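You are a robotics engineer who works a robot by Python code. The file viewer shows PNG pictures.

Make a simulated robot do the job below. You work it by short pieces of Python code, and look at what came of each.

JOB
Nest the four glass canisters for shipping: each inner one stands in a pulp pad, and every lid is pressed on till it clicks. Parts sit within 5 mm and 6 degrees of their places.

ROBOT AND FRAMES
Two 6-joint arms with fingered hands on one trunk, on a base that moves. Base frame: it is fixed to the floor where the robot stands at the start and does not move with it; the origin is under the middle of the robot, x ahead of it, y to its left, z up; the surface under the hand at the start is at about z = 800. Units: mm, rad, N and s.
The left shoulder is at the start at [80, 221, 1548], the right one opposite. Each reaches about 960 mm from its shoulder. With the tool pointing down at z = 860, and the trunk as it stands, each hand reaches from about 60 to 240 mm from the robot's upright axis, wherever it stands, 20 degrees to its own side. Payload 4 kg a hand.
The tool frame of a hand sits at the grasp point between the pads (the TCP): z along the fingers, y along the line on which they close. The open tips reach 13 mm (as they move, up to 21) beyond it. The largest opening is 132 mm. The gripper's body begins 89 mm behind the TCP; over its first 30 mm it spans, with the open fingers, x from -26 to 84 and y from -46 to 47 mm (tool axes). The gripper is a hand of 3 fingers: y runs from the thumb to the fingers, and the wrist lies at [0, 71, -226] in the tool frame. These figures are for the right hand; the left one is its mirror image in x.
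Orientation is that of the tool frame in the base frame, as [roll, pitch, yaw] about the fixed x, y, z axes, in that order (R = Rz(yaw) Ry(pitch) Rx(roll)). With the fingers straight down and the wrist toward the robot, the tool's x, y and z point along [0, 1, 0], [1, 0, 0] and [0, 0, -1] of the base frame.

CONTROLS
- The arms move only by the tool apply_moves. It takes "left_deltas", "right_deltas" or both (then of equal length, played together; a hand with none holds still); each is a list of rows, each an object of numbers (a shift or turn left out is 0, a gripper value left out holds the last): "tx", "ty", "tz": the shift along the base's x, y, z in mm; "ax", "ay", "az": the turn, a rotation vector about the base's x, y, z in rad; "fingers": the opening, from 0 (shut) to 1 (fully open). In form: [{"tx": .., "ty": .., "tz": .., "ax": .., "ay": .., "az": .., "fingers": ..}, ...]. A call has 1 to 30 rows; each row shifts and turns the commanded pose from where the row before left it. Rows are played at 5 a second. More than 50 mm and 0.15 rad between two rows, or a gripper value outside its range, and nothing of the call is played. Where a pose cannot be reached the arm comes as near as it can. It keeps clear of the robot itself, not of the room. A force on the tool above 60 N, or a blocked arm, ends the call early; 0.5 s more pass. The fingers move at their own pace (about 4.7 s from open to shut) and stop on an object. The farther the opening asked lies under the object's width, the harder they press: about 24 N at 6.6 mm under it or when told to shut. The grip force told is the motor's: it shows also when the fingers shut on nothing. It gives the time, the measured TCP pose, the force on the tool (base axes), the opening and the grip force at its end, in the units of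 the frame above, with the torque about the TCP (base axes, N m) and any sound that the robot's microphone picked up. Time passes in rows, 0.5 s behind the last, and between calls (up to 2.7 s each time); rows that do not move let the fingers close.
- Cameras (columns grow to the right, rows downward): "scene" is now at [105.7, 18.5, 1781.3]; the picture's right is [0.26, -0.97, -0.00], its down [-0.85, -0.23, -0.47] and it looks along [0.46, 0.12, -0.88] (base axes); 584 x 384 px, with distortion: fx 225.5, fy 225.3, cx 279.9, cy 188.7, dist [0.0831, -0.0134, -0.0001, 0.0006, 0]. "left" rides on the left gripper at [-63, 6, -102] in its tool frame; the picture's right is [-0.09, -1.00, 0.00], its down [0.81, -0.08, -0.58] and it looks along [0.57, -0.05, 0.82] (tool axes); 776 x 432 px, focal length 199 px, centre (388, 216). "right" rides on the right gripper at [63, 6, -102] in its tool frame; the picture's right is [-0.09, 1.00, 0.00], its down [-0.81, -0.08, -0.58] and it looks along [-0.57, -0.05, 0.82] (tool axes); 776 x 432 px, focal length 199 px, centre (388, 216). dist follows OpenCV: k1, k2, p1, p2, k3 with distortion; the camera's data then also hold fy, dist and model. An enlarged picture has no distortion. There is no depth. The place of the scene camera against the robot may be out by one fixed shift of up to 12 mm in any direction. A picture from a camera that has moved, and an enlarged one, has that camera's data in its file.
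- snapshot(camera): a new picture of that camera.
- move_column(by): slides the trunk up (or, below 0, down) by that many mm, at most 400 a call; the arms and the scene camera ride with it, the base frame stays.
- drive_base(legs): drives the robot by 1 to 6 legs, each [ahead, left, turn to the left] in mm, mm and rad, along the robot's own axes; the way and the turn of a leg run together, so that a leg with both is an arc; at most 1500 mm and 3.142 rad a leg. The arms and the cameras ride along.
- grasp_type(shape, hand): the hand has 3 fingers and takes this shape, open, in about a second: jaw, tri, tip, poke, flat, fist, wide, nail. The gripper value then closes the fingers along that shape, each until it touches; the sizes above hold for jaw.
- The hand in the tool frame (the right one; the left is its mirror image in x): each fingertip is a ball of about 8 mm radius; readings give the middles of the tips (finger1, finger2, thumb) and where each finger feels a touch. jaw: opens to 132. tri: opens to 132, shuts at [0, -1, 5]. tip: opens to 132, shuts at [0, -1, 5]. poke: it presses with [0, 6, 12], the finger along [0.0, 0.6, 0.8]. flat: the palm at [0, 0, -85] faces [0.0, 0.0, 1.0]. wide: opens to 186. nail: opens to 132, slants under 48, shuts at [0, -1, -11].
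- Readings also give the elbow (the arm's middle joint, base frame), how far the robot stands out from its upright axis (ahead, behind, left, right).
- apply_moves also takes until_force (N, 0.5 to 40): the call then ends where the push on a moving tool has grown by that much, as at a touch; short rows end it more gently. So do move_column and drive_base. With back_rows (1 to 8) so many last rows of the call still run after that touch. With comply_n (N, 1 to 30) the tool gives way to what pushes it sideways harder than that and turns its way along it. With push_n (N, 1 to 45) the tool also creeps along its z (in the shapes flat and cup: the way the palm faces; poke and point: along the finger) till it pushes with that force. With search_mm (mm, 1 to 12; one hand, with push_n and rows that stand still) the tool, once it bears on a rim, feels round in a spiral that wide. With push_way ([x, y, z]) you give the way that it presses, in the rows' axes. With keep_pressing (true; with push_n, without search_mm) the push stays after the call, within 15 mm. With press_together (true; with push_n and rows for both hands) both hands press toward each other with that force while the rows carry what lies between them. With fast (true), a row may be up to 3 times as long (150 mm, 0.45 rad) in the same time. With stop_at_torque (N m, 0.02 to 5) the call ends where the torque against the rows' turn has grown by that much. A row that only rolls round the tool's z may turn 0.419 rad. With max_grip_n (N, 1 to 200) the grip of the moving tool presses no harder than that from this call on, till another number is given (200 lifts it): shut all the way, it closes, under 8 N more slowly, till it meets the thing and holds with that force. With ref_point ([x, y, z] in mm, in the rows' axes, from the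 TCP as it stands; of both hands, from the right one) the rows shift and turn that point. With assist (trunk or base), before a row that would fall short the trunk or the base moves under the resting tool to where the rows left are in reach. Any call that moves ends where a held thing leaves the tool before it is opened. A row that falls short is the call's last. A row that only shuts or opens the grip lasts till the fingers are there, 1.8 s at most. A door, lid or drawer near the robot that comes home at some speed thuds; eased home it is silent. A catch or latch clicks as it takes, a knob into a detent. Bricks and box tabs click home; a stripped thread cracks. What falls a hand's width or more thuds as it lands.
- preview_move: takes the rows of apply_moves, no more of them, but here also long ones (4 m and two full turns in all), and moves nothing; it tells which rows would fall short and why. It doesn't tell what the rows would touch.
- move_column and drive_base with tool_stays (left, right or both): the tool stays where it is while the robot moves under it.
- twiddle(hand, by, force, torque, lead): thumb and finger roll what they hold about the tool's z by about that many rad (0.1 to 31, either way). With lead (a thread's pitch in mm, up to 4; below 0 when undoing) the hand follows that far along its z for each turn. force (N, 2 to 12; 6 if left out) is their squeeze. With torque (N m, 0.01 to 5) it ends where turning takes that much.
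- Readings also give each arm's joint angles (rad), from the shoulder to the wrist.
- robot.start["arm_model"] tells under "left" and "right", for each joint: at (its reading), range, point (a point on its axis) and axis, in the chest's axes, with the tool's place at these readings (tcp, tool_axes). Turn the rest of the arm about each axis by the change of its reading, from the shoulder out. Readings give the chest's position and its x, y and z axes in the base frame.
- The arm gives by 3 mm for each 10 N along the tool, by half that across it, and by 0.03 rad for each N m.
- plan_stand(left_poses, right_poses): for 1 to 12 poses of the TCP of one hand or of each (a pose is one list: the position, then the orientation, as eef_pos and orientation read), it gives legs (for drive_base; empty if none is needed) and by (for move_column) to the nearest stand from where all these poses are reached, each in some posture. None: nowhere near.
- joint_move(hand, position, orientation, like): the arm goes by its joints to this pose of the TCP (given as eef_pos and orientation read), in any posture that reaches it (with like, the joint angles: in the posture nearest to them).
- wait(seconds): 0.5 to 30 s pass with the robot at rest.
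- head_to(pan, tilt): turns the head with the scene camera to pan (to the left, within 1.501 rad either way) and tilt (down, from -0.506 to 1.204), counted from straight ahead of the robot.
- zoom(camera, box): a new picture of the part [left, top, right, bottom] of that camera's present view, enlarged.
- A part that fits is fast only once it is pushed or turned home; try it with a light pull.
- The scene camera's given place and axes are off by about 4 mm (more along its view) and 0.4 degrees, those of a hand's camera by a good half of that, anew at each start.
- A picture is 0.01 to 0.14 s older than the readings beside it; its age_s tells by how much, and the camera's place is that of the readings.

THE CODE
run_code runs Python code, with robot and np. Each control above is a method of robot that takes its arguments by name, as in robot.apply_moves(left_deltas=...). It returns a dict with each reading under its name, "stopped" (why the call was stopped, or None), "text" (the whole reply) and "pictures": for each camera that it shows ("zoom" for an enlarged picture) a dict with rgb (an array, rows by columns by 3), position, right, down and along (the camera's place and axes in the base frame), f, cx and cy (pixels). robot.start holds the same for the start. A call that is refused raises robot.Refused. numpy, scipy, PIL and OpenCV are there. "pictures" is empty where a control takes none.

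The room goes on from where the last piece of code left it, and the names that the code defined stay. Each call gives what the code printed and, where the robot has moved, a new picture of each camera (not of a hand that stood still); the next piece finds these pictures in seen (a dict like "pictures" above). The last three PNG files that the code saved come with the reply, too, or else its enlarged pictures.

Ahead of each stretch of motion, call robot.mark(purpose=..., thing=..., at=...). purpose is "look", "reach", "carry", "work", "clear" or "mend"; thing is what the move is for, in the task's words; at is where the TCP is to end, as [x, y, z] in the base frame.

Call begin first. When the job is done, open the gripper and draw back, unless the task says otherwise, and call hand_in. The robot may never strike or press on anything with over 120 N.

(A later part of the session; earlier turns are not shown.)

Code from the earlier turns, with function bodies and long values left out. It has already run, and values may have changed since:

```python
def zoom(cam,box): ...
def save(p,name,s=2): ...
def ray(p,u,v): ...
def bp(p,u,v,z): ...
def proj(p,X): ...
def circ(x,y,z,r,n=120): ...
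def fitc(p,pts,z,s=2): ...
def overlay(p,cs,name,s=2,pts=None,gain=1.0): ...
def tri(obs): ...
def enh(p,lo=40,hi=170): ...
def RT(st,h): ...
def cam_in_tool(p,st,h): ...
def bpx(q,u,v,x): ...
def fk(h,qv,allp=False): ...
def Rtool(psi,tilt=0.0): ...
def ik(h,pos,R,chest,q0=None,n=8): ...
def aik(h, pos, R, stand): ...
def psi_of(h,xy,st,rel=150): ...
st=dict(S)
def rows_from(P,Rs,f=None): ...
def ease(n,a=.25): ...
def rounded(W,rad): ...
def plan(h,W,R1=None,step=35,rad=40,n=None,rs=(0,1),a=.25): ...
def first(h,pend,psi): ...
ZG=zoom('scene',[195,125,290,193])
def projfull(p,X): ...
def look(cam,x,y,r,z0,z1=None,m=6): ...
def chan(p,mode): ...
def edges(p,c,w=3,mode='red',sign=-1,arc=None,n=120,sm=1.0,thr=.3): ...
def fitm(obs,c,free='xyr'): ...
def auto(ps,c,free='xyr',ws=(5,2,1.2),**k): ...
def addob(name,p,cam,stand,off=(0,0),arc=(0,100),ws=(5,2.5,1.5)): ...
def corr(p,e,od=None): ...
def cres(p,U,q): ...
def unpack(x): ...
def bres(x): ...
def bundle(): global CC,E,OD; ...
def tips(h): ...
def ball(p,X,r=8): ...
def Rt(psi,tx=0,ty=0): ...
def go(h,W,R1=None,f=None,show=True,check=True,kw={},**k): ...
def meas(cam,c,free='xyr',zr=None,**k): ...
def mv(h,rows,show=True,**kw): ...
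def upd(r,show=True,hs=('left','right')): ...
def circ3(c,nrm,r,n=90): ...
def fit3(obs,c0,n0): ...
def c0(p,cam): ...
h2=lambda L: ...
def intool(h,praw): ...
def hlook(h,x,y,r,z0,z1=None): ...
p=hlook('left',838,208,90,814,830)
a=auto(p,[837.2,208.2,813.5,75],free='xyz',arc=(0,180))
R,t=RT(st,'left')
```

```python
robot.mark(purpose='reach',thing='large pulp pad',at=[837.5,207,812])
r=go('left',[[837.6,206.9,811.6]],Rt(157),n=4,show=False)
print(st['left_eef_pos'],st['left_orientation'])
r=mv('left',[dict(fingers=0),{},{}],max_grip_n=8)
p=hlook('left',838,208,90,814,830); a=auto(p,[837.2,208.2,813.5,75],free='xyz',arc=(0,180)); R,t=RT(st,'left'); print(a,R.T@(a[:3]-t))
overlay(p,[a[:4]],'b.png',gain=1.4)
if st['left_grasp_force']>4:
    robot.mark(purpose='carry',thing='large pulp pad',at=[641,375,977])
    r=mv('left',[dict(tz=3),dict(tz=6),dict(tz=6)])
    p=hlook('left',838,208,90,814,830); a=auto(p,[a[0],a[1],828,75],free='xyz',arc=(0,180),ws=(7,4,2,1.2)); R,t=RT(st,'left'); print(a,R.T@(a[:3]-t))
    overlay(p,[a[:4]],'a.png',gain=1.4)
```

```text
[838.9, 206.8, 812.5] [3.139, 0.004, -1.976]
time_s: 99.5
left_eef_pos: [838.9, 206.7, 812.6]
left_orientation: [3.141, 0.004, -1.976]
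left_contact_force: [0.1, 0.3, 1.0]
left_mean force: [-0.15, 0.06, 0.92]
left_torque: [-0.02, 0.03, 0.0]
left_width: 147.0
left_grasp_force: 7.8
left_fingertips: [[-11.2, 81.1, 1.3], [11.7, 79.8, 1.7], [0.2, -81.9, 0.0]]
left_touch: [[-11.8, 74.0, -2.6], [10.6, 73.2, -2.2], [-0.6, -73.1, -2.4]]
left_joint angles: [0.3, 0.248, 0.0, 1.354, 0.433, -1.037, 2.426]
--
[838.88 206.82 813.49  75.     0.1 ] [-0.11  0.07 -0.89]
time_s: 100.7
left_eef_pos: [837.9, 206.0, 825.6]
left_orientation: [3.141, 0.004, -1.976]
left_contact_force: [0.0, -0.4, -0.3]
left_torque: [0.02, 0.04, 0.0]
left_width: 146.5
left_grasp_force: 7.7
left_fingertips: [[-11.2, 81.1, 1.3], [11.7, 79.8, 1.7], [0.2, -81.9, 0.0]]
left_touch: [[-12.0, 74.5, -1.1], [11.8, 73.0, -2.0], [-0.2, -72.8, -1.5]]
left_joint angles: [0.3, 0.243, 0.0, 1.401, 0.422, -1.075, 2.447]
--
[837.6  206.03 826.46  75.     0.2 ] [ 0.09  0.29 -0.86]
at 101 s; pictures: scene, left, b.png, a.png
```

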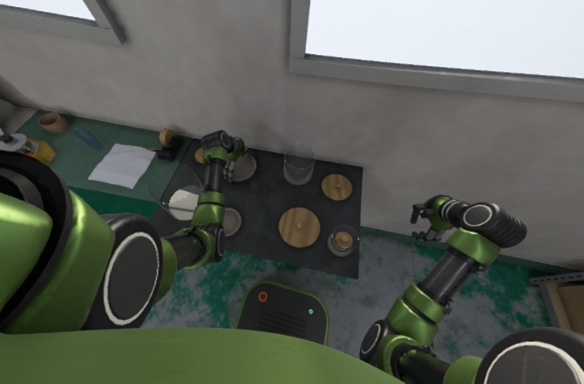

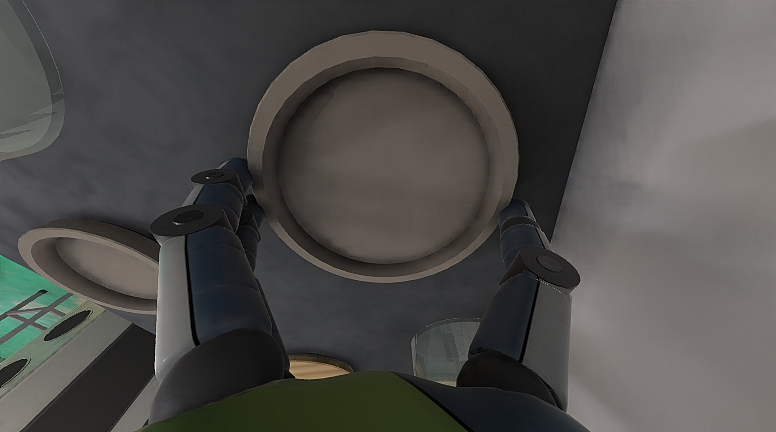

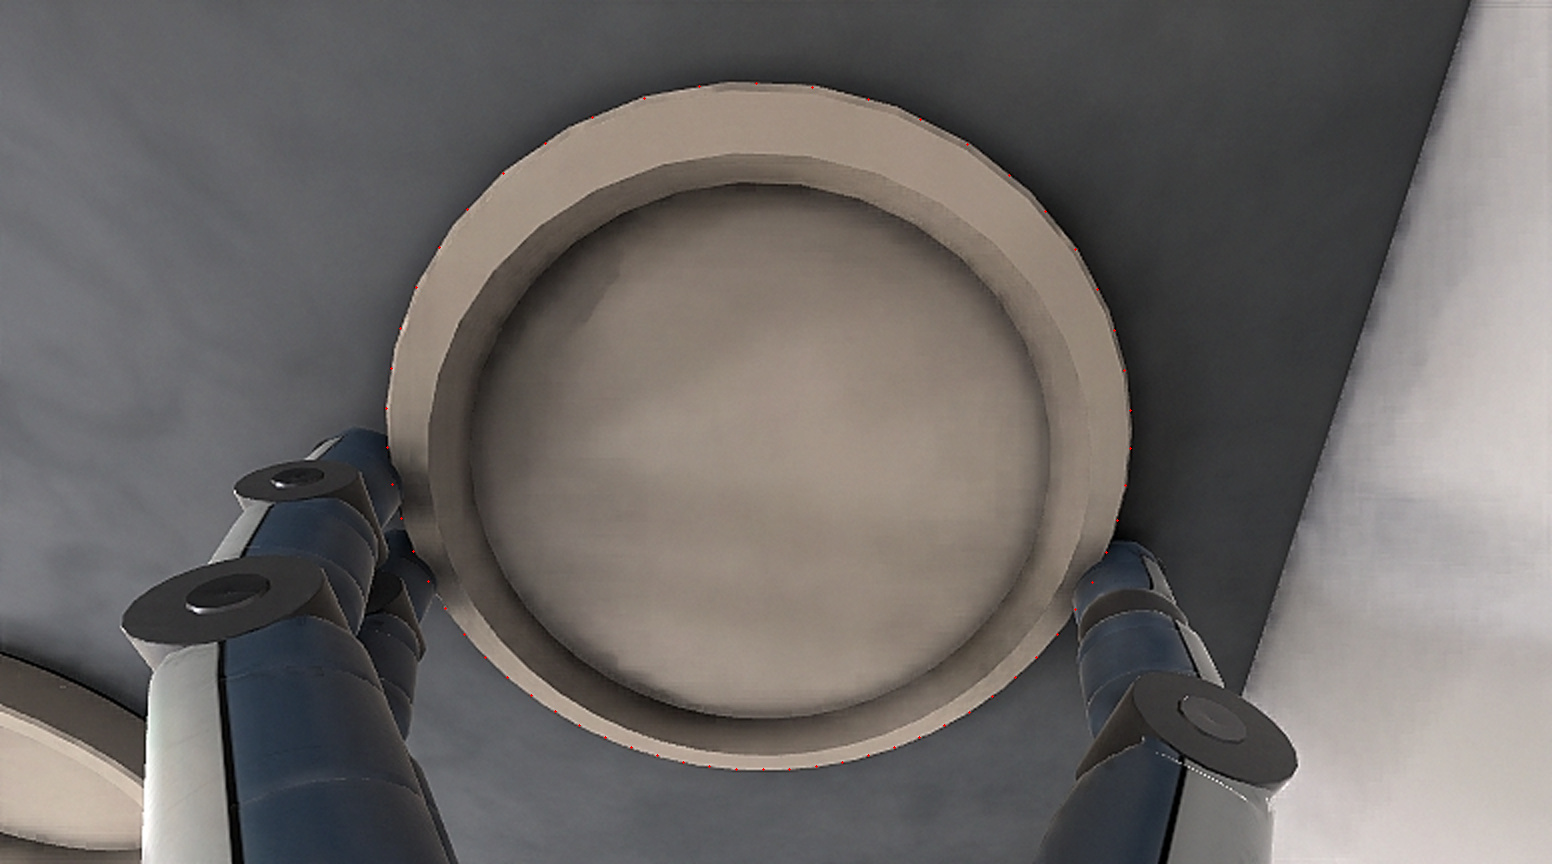

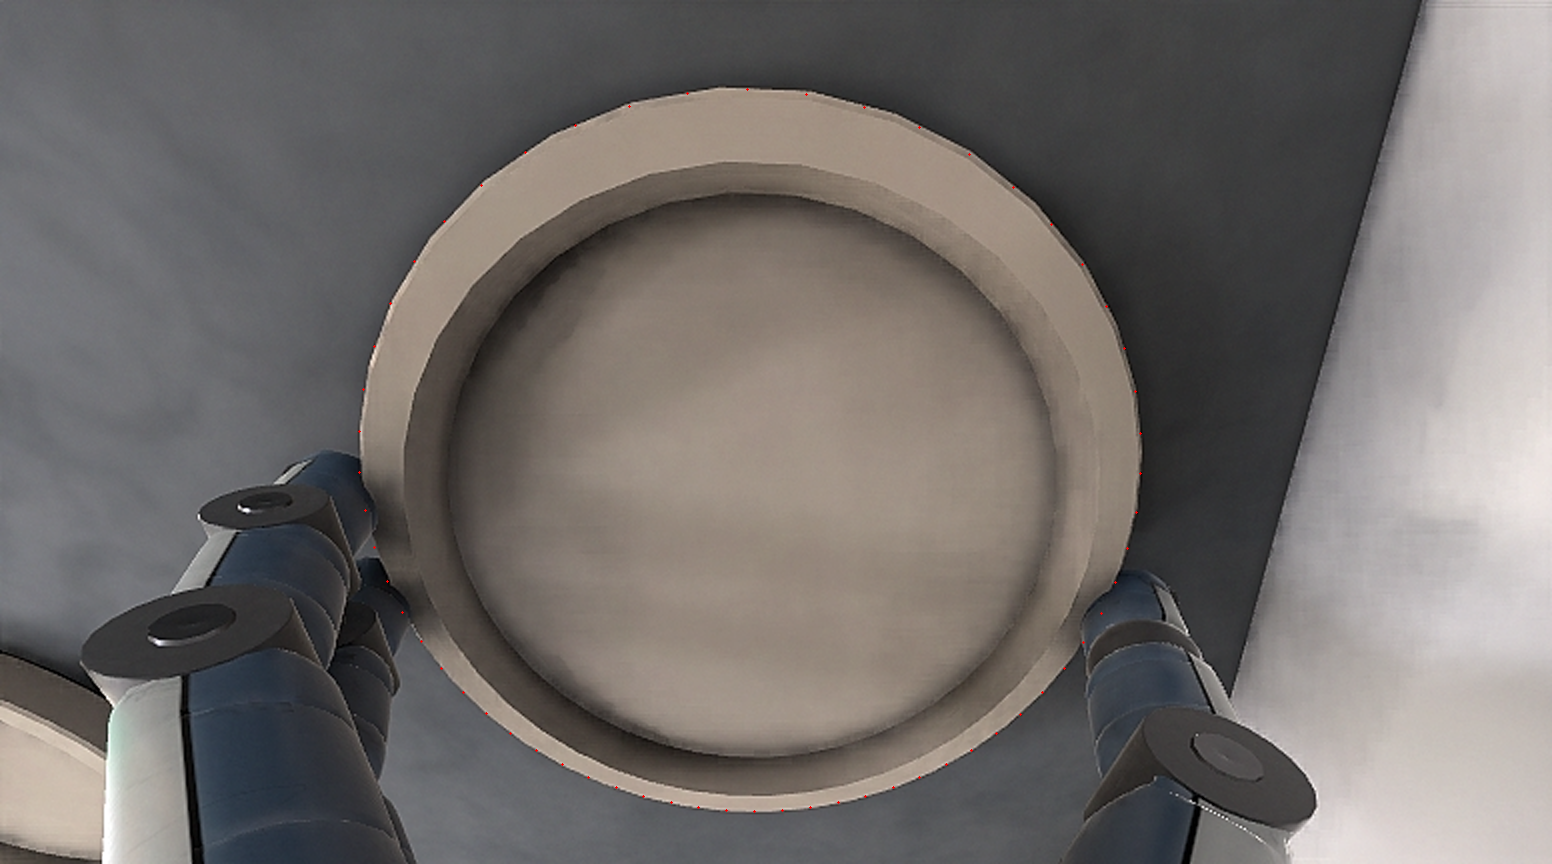

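```python
g=c0(ZG,'scene')
print('C4 bot',fitc(g,[(738,545),(715,625),(640,690),(540,713),(470,697)],799),fitc(g,[(515,177),(340,250),(294,350),(340,462),(470,507),(600,478),(686,395),(700,320),(640,218)],964))
r=go('left',[[838,206,1010],[641.5,376,1010],[641.5,376,996]],Rt(180),rad=[75,12],rs=(.35,.95),step=28)
p=hlook('left',641.5,376,86,940,997); a=auto(p,[641.5,376,997,75],free='xyz',arc=(0,180)); R,t=RT(st,'left'); print(a,R.T@(a[:3]-t))
cs=[a[:4],(641.5,376,967,80),(641.5,376,800,80)]
overlay(p,cs,'a.png',gain=1.4)
s_=corr(look('scene',641.5,376,88,800,1000),E['scene']); overlay(s_,cs,'c.png',gain=1.5)
```

```text
C4 bot [640.6  376.2   80.     0.34] [639.28 375.93  80.27   0.96]
time_s: 105.2
left_eef_pos: [641.8, 378.0, 998.2]
left_orientation: [-3.141, -0.003, -1.575]
left_contact_force: [1.2, 0.7, -0.5]
left_torque: [-0.01, 0.0, -0.02]
left_width: 146.5
left_grasp_force: 8.4
left_fingertips: [[-11.2, 81.1, 1.3], [11.7, 79.8, 1.7], [0.2, -81.9, 0.0]]
left_touch: [[-12.2, 74.2, -0.4], [10.9, 72.3, -0.5], [-0.1, -72.9, -1.9]]
left_joint angles: [0.84, 0.047, 0.0, 2.173, 0.45, -1.655, 2.574]
--
[641.37 377.71 999.46  75.     0.2 ] [ 0.3   0.43 -1.26]
at 105 s; pictures: scene, left, a.png, c.png
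```

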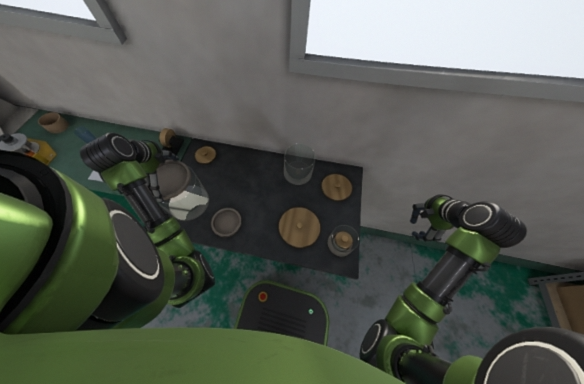

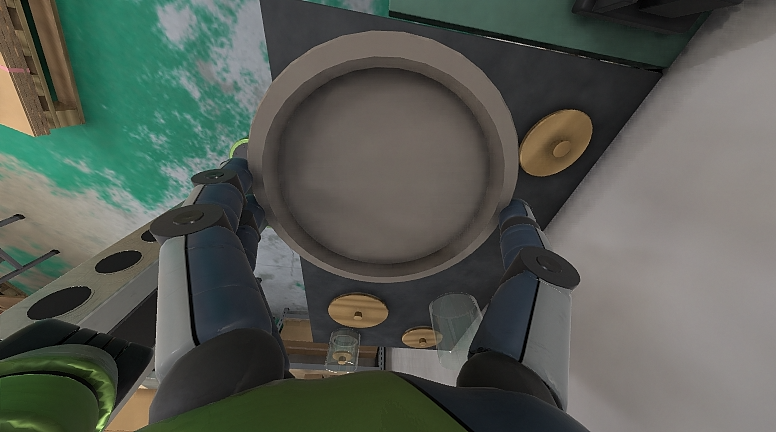

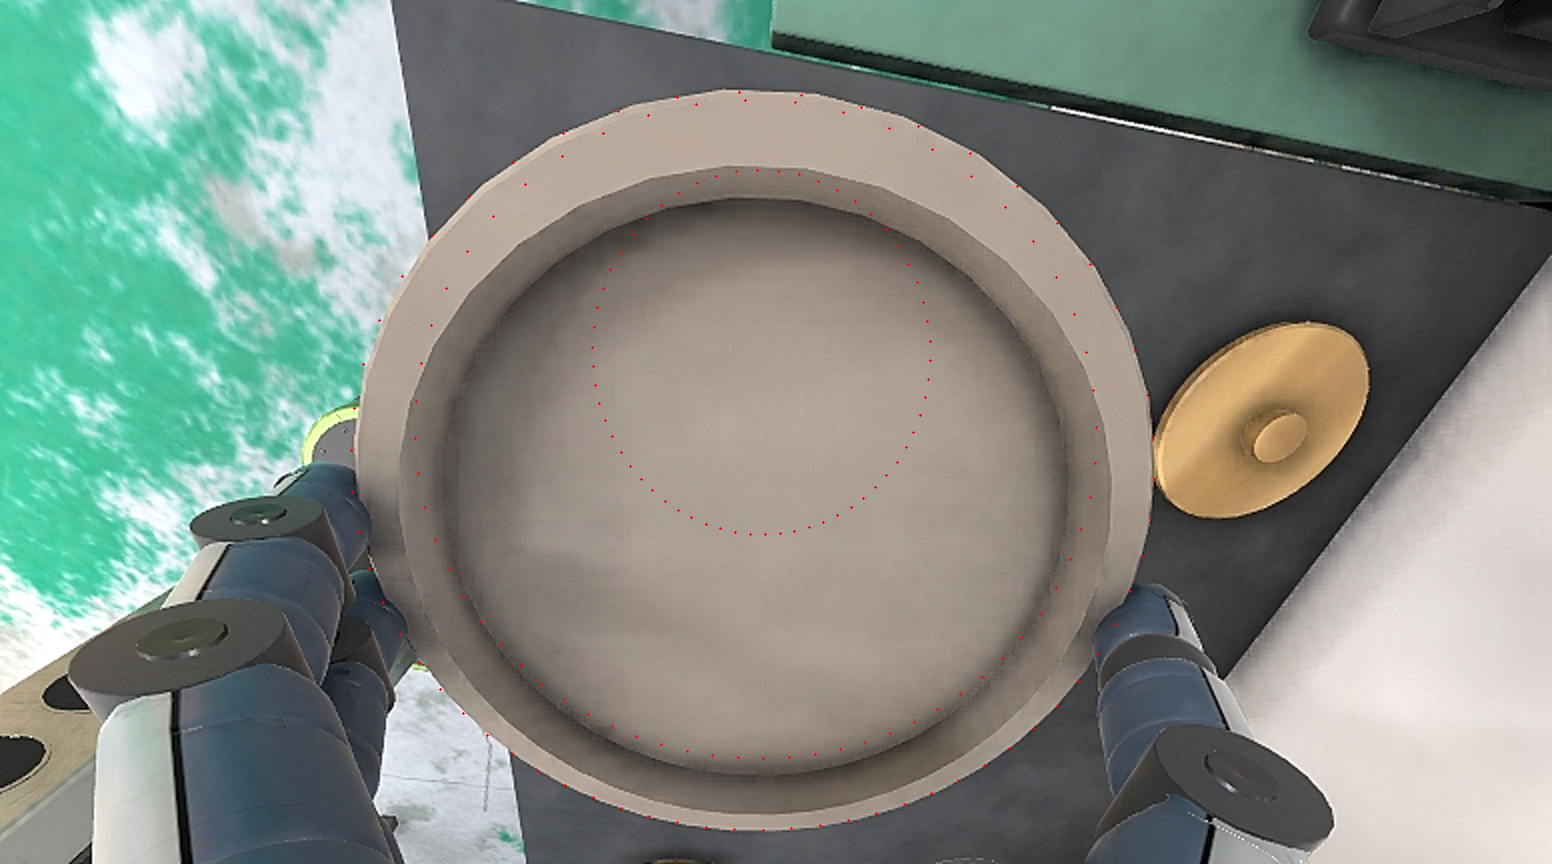

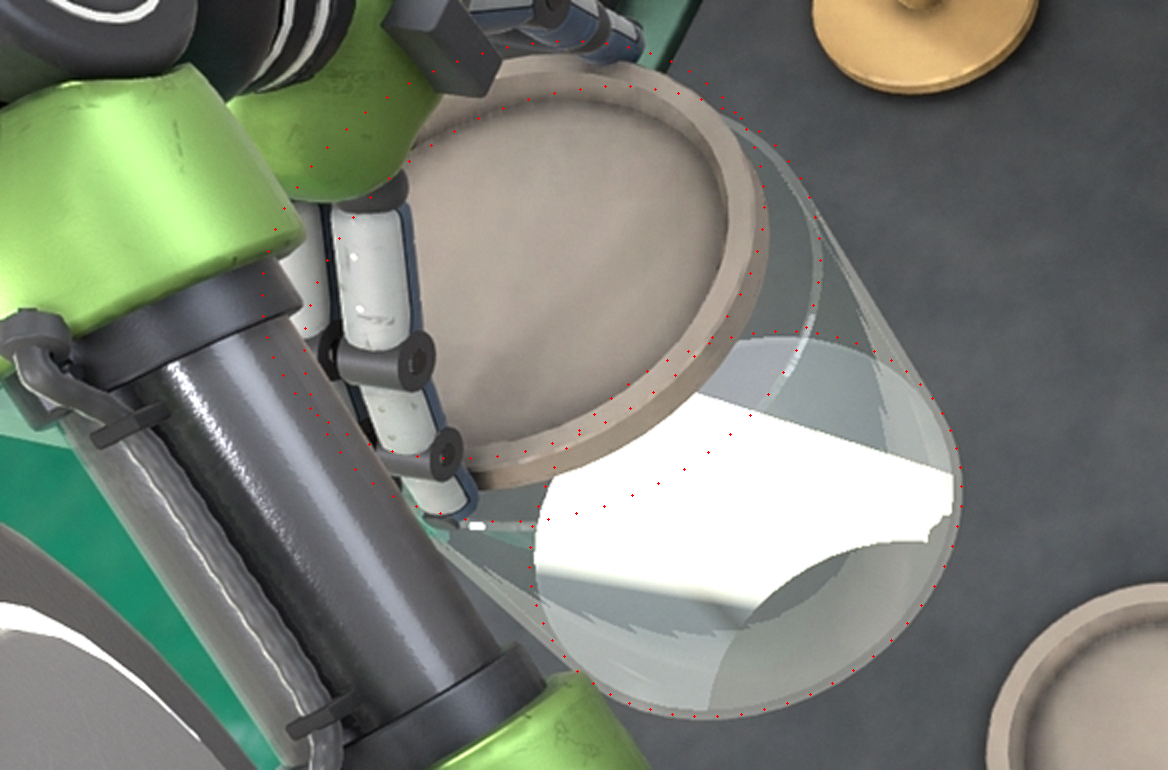

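```python
print('S bot',auto(s_,[641,376,800,80],free='xy',arc=(100,180),ws=(2,1.2)))
print('S rim',fitm([(s_,h2([(735,120),(790,165),(824,260),(810,350),(775,400),(480,531),(525,530)]))],[641,376,967,80],'xy'))
Up=h2([(560,55),(670,78),(735,135),(760,215),(735,305),(680,372),(600,428),(530,456)])
for z in (996,999): print('S pad',fitm([(s_,Up)],[641,376,z,75],'xy'))
l=hlook('left',880,380,50,812); print('L2 by left',auto(l,[880.3,380.5,812,46],free='xyz',arc=(0,120),mode='warm'))
l=corr(look('scene',880,380,50,812),E['scene']); print('L2 by scene',auto(l,[880.3,380.5,812,46],free='xy',arc=(0,110),mode='warm'))
r=mv('left',[dict(tz=-3,ty=-.3),dict(tz=-5,ty=-.4),dict(tz=-4,ty=-.3)])
p=hlook('left',641.5,376,86,940,985); a=auto(p,[641.5,376,987,75],free='xyz',arc=(0,180)); R,t=RT(st,'left'); print(a,R.T@(a[:3]-t))
cs=[(641.5,376,967,80)]
overlay(p,cs,'a.png',gain=1.4)
s_=corr(look('scene',641.5,376,82,960,990),E['scene']); overlay(s_,[],'c.png',gain=1.5)
```

```text
S bot [640.39 375.54 800.    80.     0.08]
S rim (array([638.82, 373.65, 967.  ,  80.  ]), np.float64(0.12254426987776412))
S pad (array([639.75, 381.29, 996.  ,  75.  ]), np.float64(0.6779920526365046))
S pad (array([638.33, 379.9 , 999.  ,  75.  ]), np.float64(0.8905041800445375))
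L2 by left [882.12 378.53 812.34  46.     0.08]
L2 by scene [878.61 379.05 812.    46.     0.09]
time_s: 106.4
left_eef_pos: [641.1, 377.2, 986.7]
left_orientation: [-3.141, -0.003, -1.575]
left_contact_force: [0.4, -0.3, -0.3]
left_torque: [0.05, -0.01, 0.0]
left_width: 148.3
left_grasp_force: 7.8
left_fingertips: [[-11.2, 81.1, 1.3], [11.7, 79.8, 1.7], [-0.1, -80.0, 0.8]]
left_touch: [[-11.4, 73.2, -2.1], [11.5, 73.5, -2.2], [0.2, -73.2, -0.5]]
left_joint angles: [0.838, 0.028, 0.0, 2.155, 0.449, -1.623, 2.56]
--
[640.42 377.25 987.55  75.     0.1 ] [-0.05  0.68 -0.85]
at 106 s; pictures: scene, left, a.png, c.png
```

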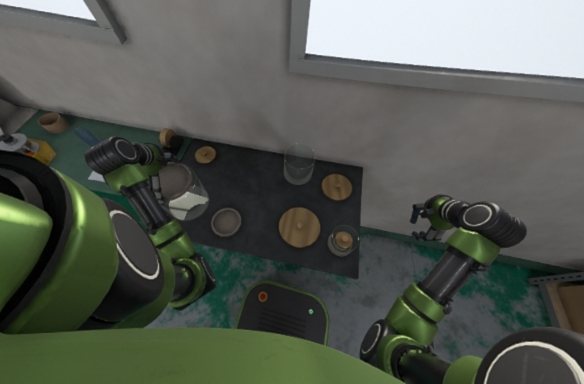

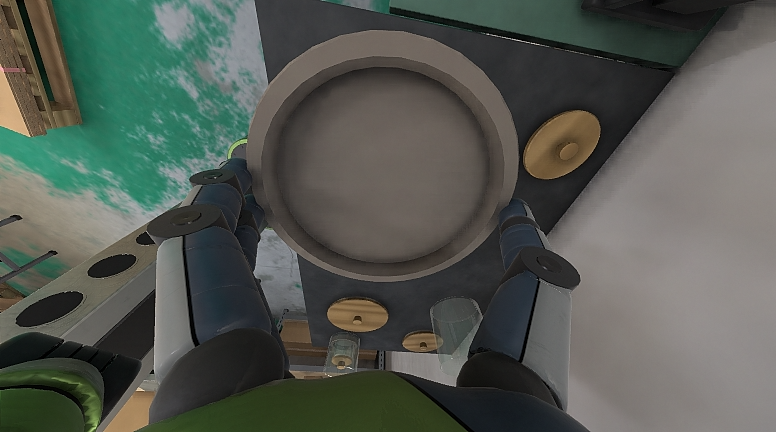

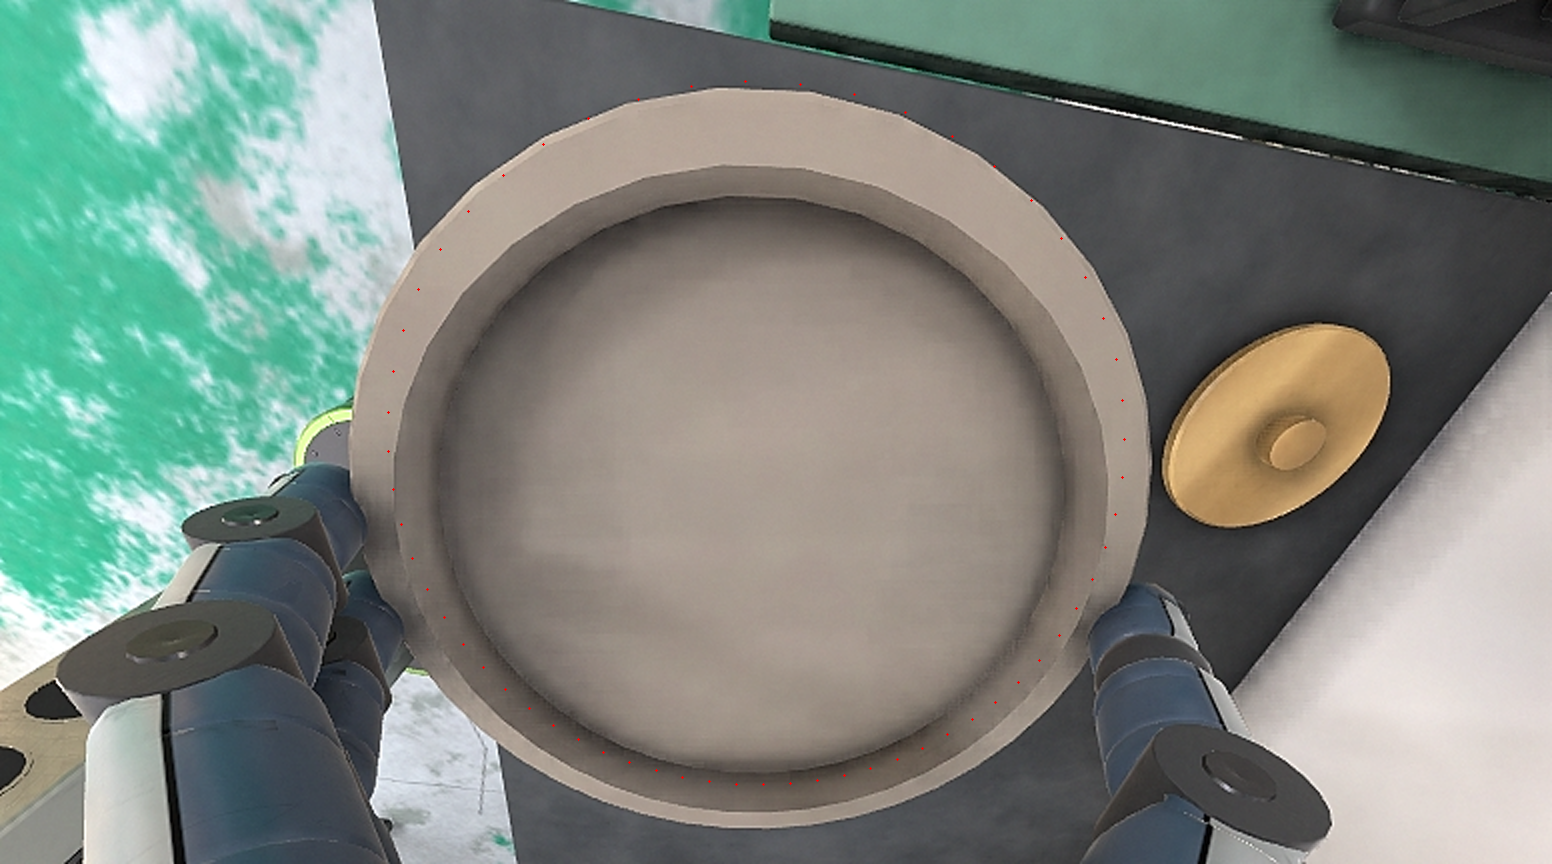

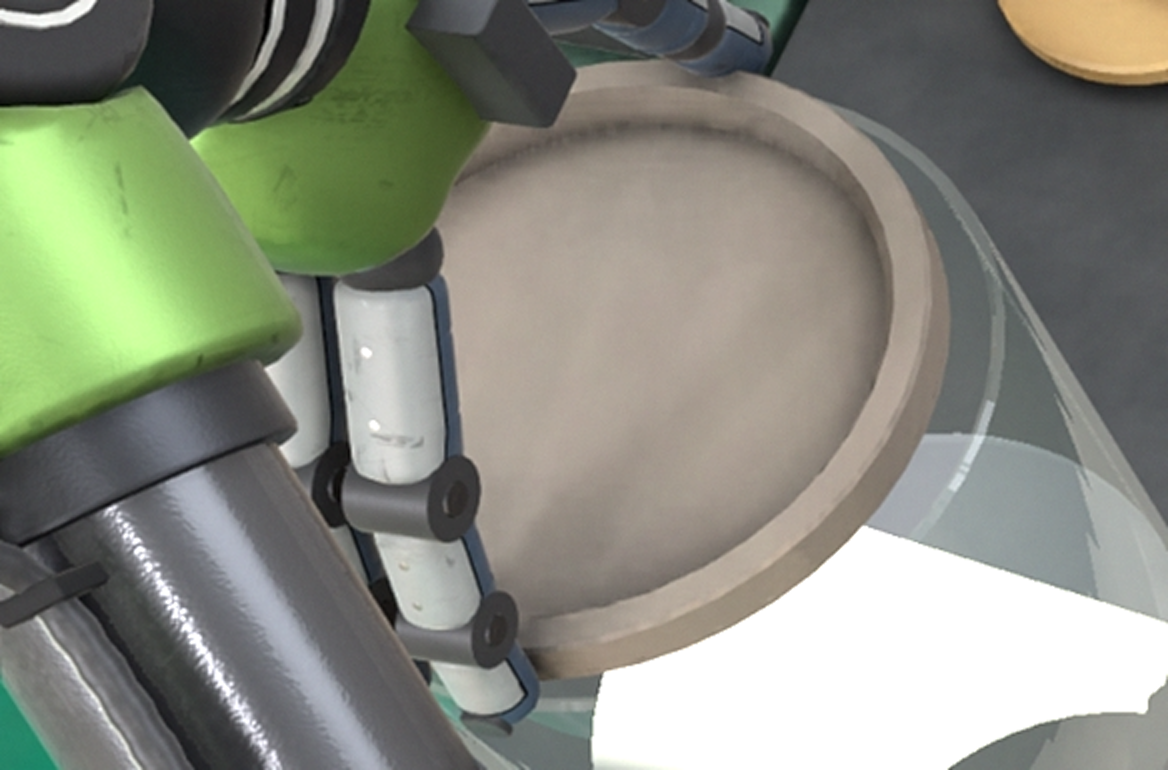

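```python
Ur=h2([(830,102),(900,138),(965,200),(1004,320),(992,420),(950,505),(585,713),(545,712)])
Ub=h2([(950,315),(935,410),(880,505),(790,590),(700,642),(620,669),(560,678)])
Ut=h2([(650,60),(760,75),(850,127),(915,205),(932,300),(905,410),(850,497),(780,560),(690,615),(590,646)])
Ui=h2([(660,84),(760,102),(850,165),(892,250),(890,340),(820,473),(700,568),(560,613)])
for z in (963,965,967): print('rim',fitm([(s_,Ur)],[641,376,z,80],'xy'))
for z in (985,988): print('top',fitm([(s_,Ut)],[641,376,z,74.8],'xyr'),'inner',fitm([(s_,Ui)],[641,376,z+1,66.8],'xyr'),'bot',fitm([(s_,Ub)],[641,376,z-12,74.8],'xy'))
for cam,c in(('L4',(603,-87,812,80.2)),('L3',(805,-224,812,63.1)),('L2',(880.3,380.5,812,46))):
    print(cam,auto(hlook('left',c[0],c[1],c[3]+5,812),c,free='xy',arc=(0,120),mode='warm'),auto(corr(look('scene',c[0],c[1],c[3]+5,812),E['scene']),c,free='xy',arc=(0,120),mode='warm'))
overlay(s_,[(640.4,375.5,965,80)],'c.png',gain=1.5)
```

```text
rim (array([640.34, 375.96, 963.  ,  80.  ]), np.float64(0.04192343765684825))
rim (array([639.36, 375.  , 965.  ,  80.  ]), np.float64(0.13274470830713625))
rim (array([638.38, 374.04, 967.  ,  80.  ]), np.float64(0.12879230025028932))
top (array([637.03, 379.37, 985.  ,  75.32]), np.float64(0.07742922369944694)) inner (array([638.13, 379.08, 986.  ,  67.15]), np.float64(0.0593364927089155)) bot (array([637.52, 379.17, 973.  ,  74.8 ]), np.float64(0.08004103588966416))
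top (array([635.54, 377.43, 988.  ,  74.98]), np.float64(0.07707137128215891)) inner (array([636.63, 377.14, 989.  ,  66.85]), np.float64(0.059159188659045014)) bot (array([636.24, 377.62, 976.  ,  74.8 ]), np.float64(0.06689879054893311))
L4 [605.73 -90.19 812.    80.2    0.25] [602.62 -87.11 812.    80.2    0.05]
L3 [ 806.75 -227.34  812.     63.1     0.25] [ 803.24 -223.65  812.     63.1     0.06]
L2 [882.46 378.33 812.    46.     0.09] [878.6  379.11 812.    46.     0.05]
at 106 s; pictures: c.png
```

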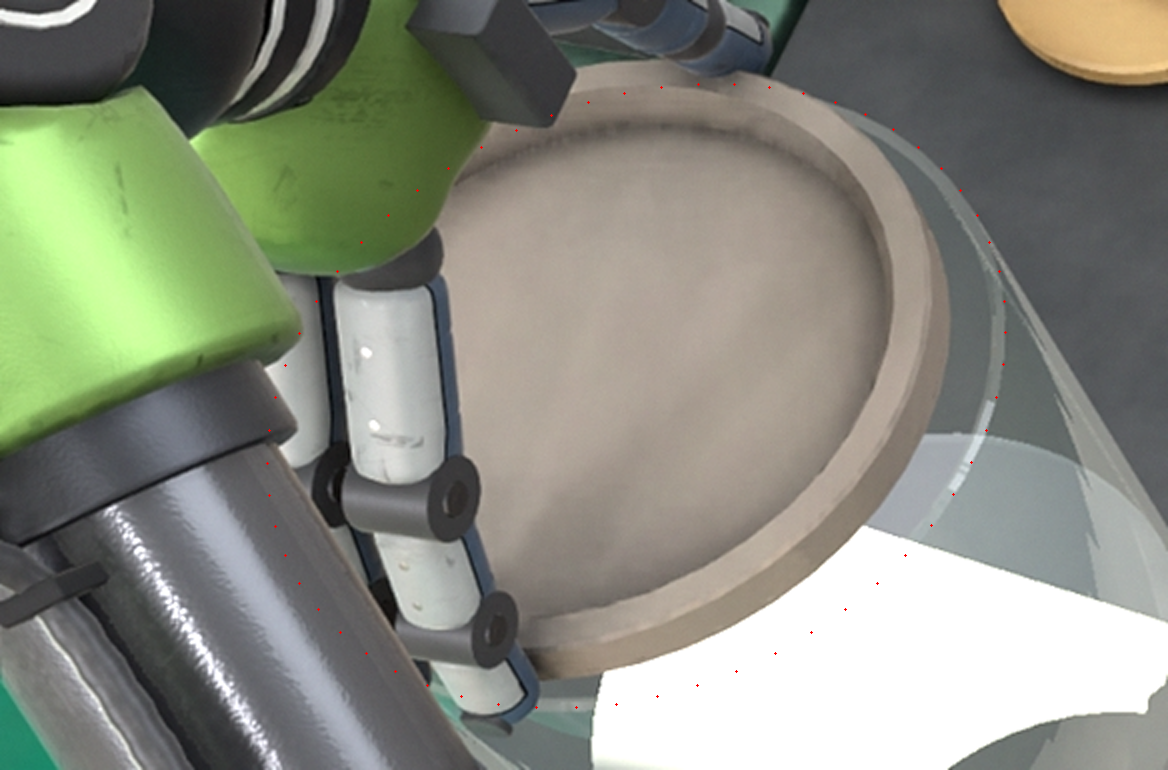

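```python
r=mv('left',[dict(tx=1.8,ty=-1.4,tz=-1.5),dict(tx=1.7,ty=-1.4,tz=-2.5),dict(tz=-3),dict(tz=-2.5),dict(tz=-2),dict(tz=-1.5)],until_force=2.5)
p=hlook('left',643,375,88,950,975); a=auto(p,[644,374.5,974.5,75],free='xyz',arc=(0,180),ws=(3,2,1.2)); R,t=RT(st,'left'); print(a,R.T@(a[:3]-t))
overlay(p,[(a[0],a[1],964,80)],'a.png',gain=1.4)
s_=corr(look('scene',641.5,376,82,960,990),E['scene']); overlay(s_,[],'c.png',gain=1.5)
```

```text
time_s: 108.3
left_eef_pos: [645.3, 373.0, 974.7]
left_orientation: [3.141, -0.003, -1.575]
left_contact_force: [0.3, 0.0, 1.5]
left_torque: [-0.02, 0.04, -0.01]
left_width: 145.9
left_grasp_force: 7.8
left_fingertips: [[-11.9, 81.2, 1.9], [11.7, 79.8, 1.7], [-0.3, -80.7, 1.1]]
left_touch: [[-11.8, 74.8, -0.1], [11.4, 74.0, 0.3], [-0.2, -73.2, -0.7]]
left_joint angles: [0.824, 0.017, 0.0, 2.131, 0.44, -1.587, 2.555]
stopped in row 6 (left hand): the force on the tool changed by as much as was asked; the commanded pose now lies on the row's line, as far along as the tool got
--
[644.03 372.66 976.33  75.     0.26] [ 0.35  1.27 -1.63]
at 108 s; pictures: scene, left, a.png, c.png
```

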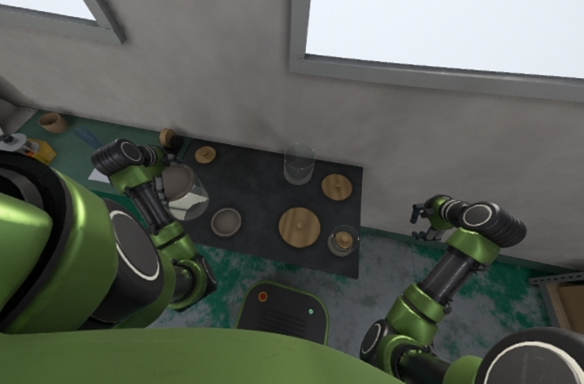

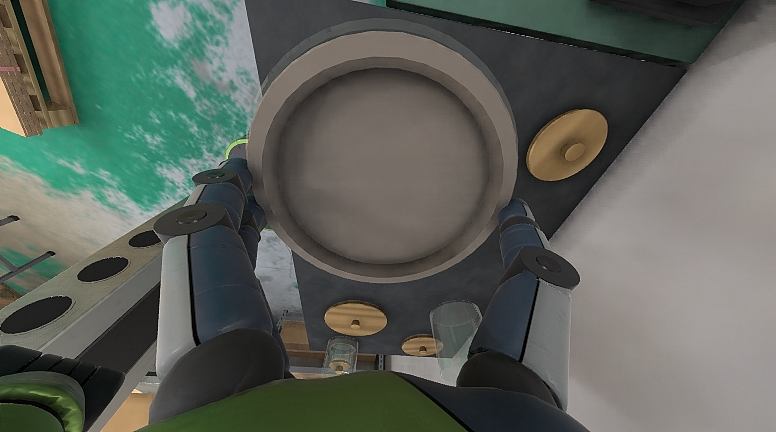

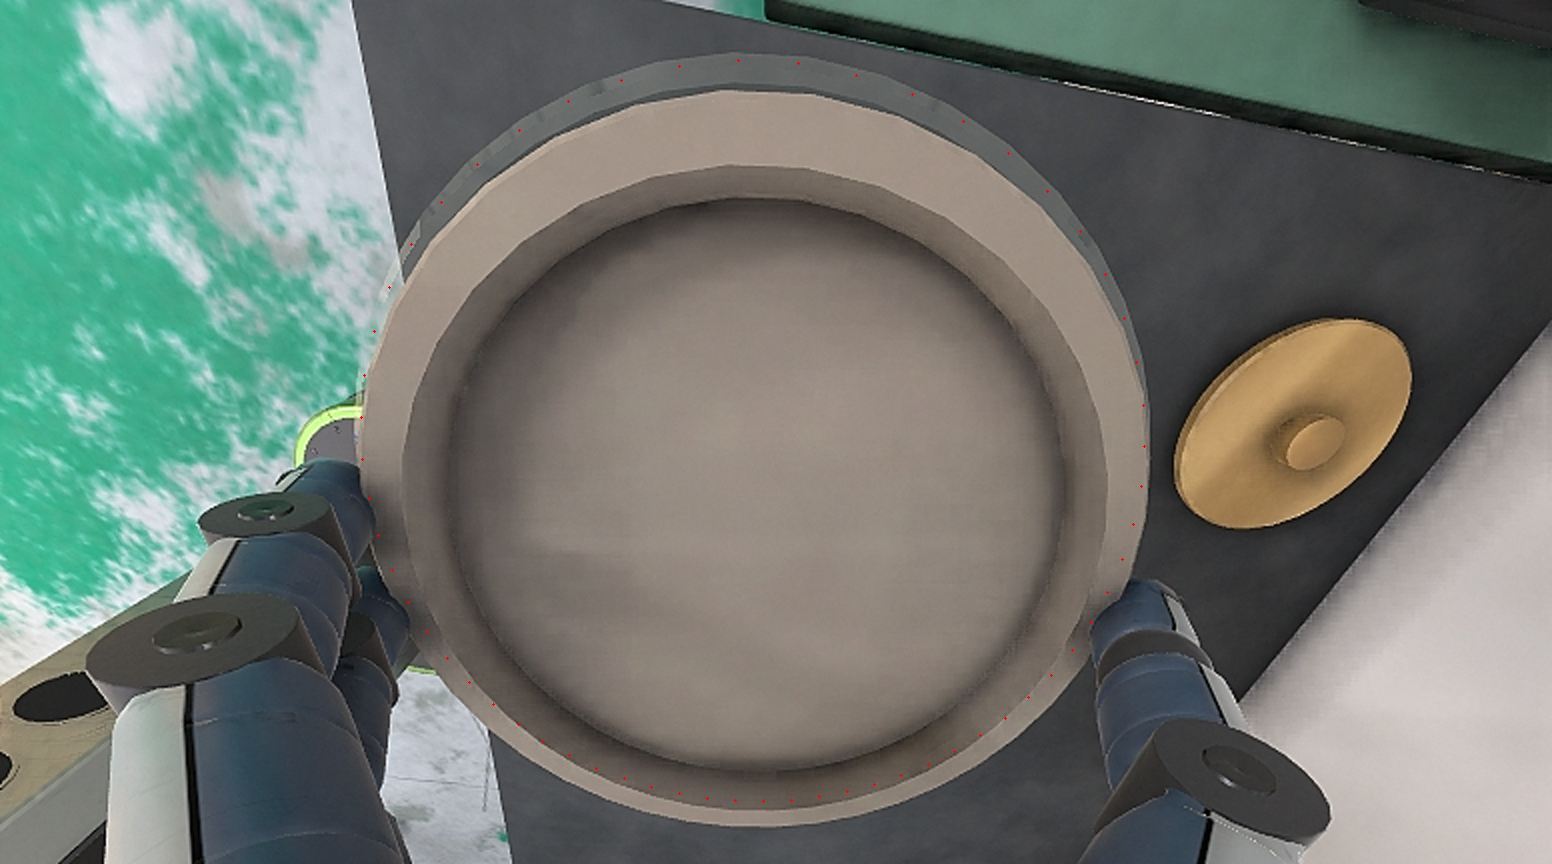

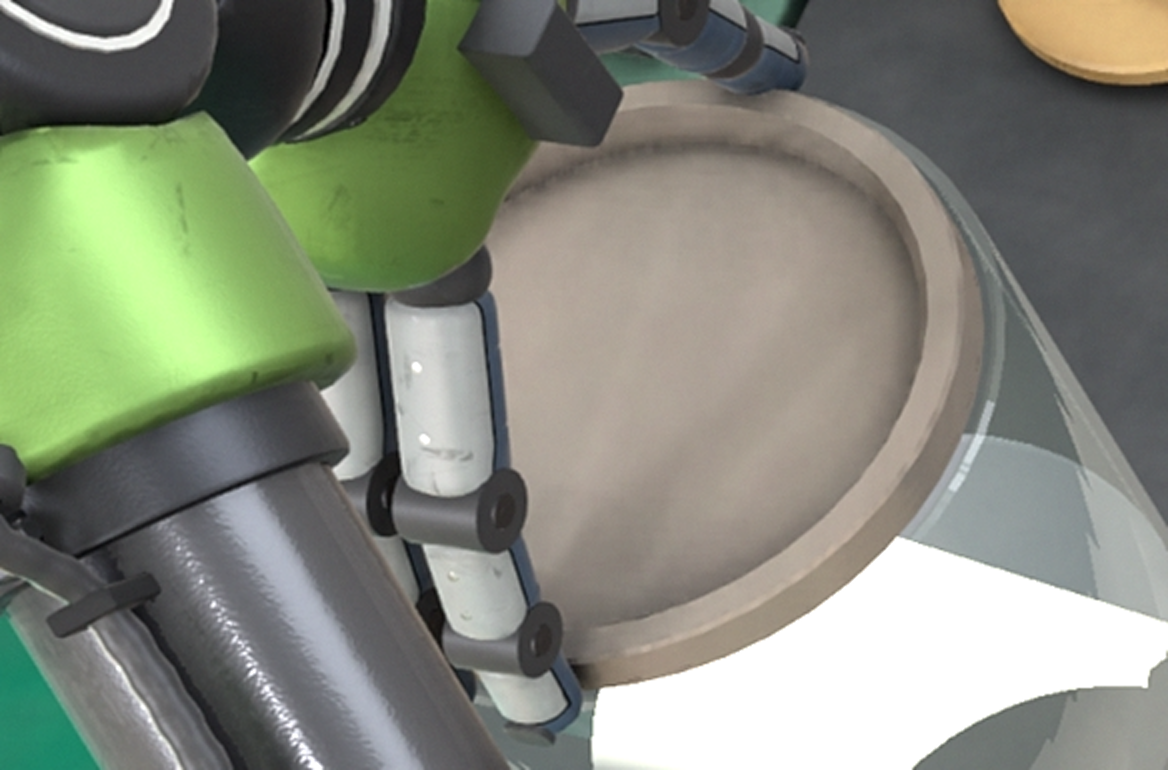

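```python
robot.mark(purpose='clear',thing='large pulp pad',at=[645,373,982])
r=mv('left',[dict(fingers=160/186),{},dict(tz=2),dict(tz=5)])
p=hlook('left',643,374,84,800,965); a=auto(p,[644,373,818,75],free='xyz',arc=(0,180)); print(a)
overlay(p,[a[:4]],'a.png',gain=1.4)
s_=corr(look('scene',641.5,376,82,800,965),E['scene']); overlay(s_,[],'c.png',gain=1.5)
```

```text
time_s: 110.2
left_eef_pos: [644.3, 372.8, 980.8]
left_orientation: [3.139, -0.001, -1.577]
left_contact_force: [-0.1, 1.0, 0.4]
left_torque: [-0.03, -0.01, 0.01]
left_width: 157.9
left_grasp_force: 0.1
left_fingertips: [[-11.3, 87.5, -4.0], [11.5, 87.4, -4.1], [0.4, -88.9, -4.3]]
left_joint angles: [0.824, 0.023, 0.0, 2.143, 0.44, -1.602, 2.562]
heard: thud
--
[641.63 373.65 817.62  75.     0.1 ]
at 110 s; pictures: scene, left, a.png, c.png
```

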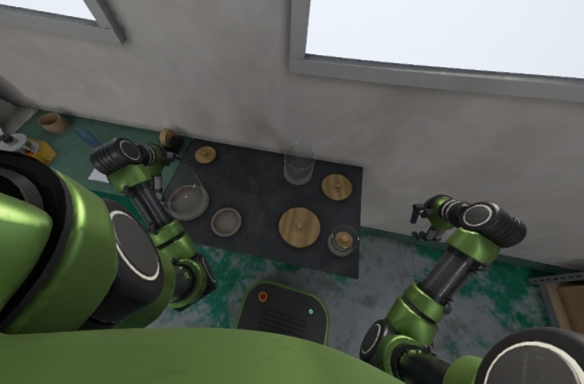

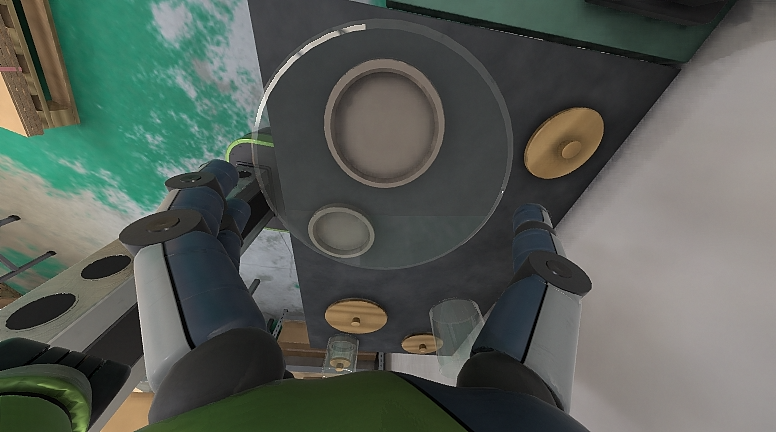

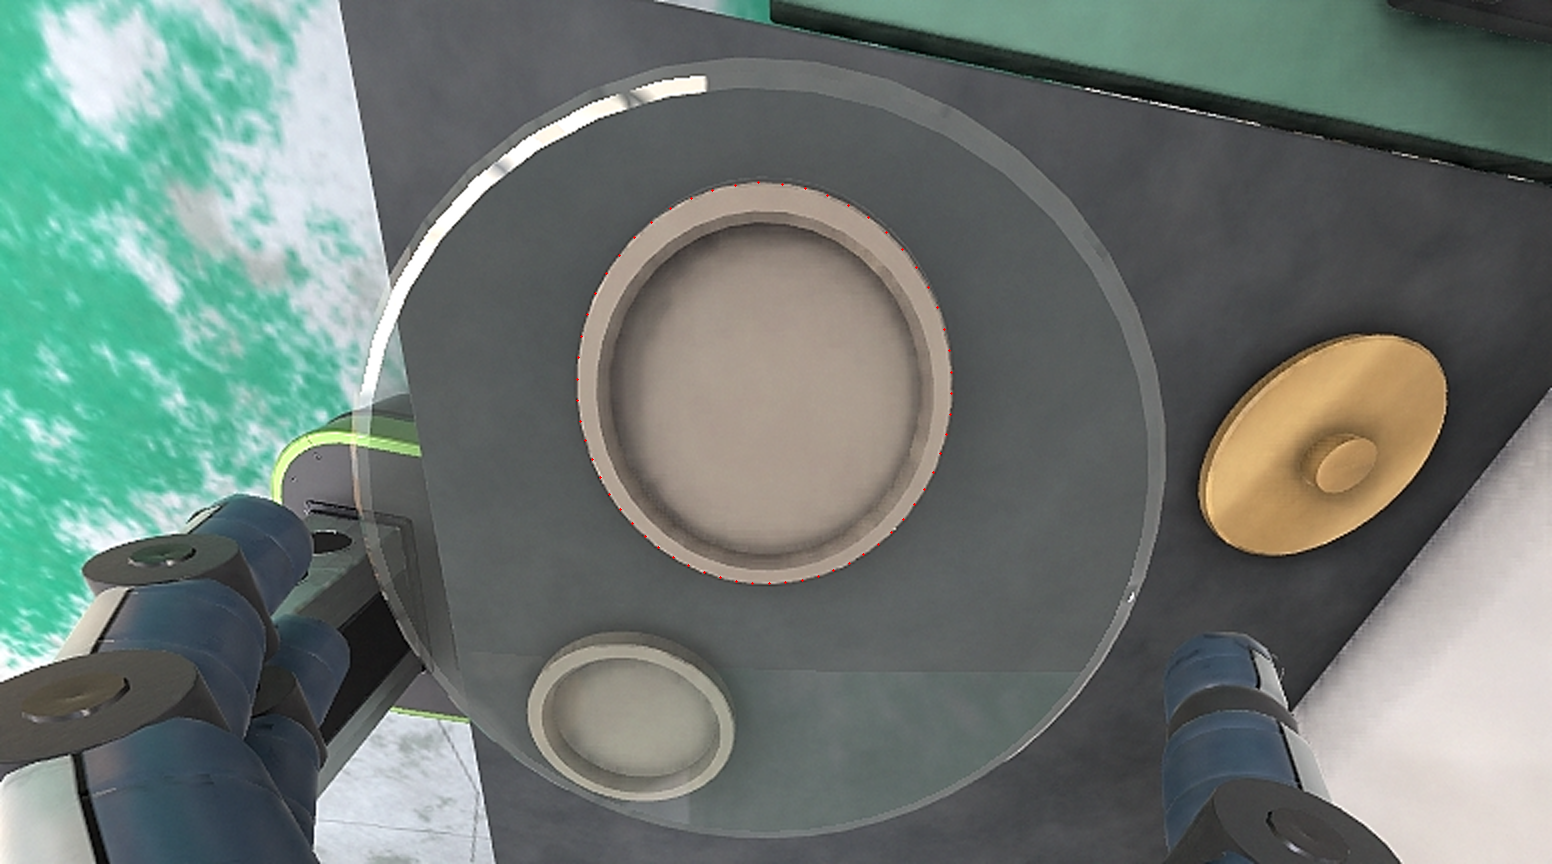

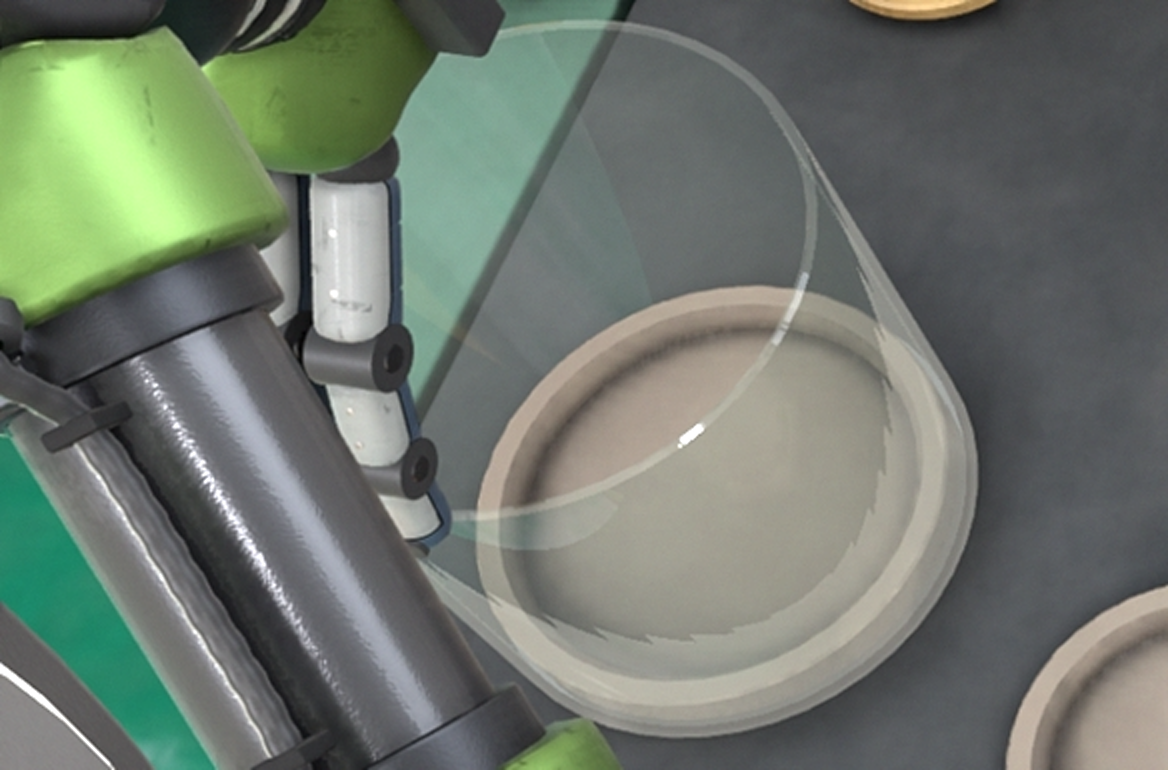

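```python
C4L=auto(p,[644,373,965,80],free='xyz',arc=(0,180),ws=(2,1.2),sign=0); print('C4 rim by left',C4L)
print(fitm([(p,h2([(760,57),(1166,450),(760,837),(351,450),(1040,170),(1050,725),(475,172),(470,722)]))],[644,373,965,80],'xyz'))
robot.mark(purpose='reach',thing='middle pulp pad',at=[579,199,816])
r=go('left',[[644,373,1000],[579.5,198.5,1000],[579.5,198.5,842]],Rt(155),f=131/186,rad=[15,30],rs=(0,.6),step=32)
p=hlook('left',579,199,64,813); a=auto(p,[579,199,813.3,58.1],free='xyz',arc=(0,180)); R,t=RT(st,'left'); print(a,R.T@(a[:3]-t))
overlay(p,[a[:4]],'a.png',gain=1.4)
```

```text
C4 rim by left [642.86 374.   965.8   80.     0.15]
(array([642.84, 373.97, 965.94,  80.  ]), np.float64(0.04215927967228339))
left hand would fall short: row 12, 13, 14, 15 (row 12: the arm would meet the robot's body; short by 8.0 mm and 0.0 rad; the last pose is in reach with the trunk moved by -50.0 mm; with assist the robot looks for a place from which the rows are in reach)
left fingertips at the last pose, as now bent (base frame): [[506.0, 246.0, 846.0], [495.0, 225.0, 846.0], [661.0, 162.0, 847.0]]
Traceback (most recent call last):
  File "code59", line 5, in <module>
    r=go('left',[[644,373,1000],[579.5,198.5,1000],[579.5,198.5,842]],Rt(155),f=131/186,rad=[15,30],rs=(0,.6),step=32)
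  File "code22", line 8, in go
    if 'short' in t: print(t); raise RuntimeError('short')
                               ^^^^^^^^^^^^^^^^^^^^^^^^^^^
RuntimeError: short
at 110 s; pictures: scene
```

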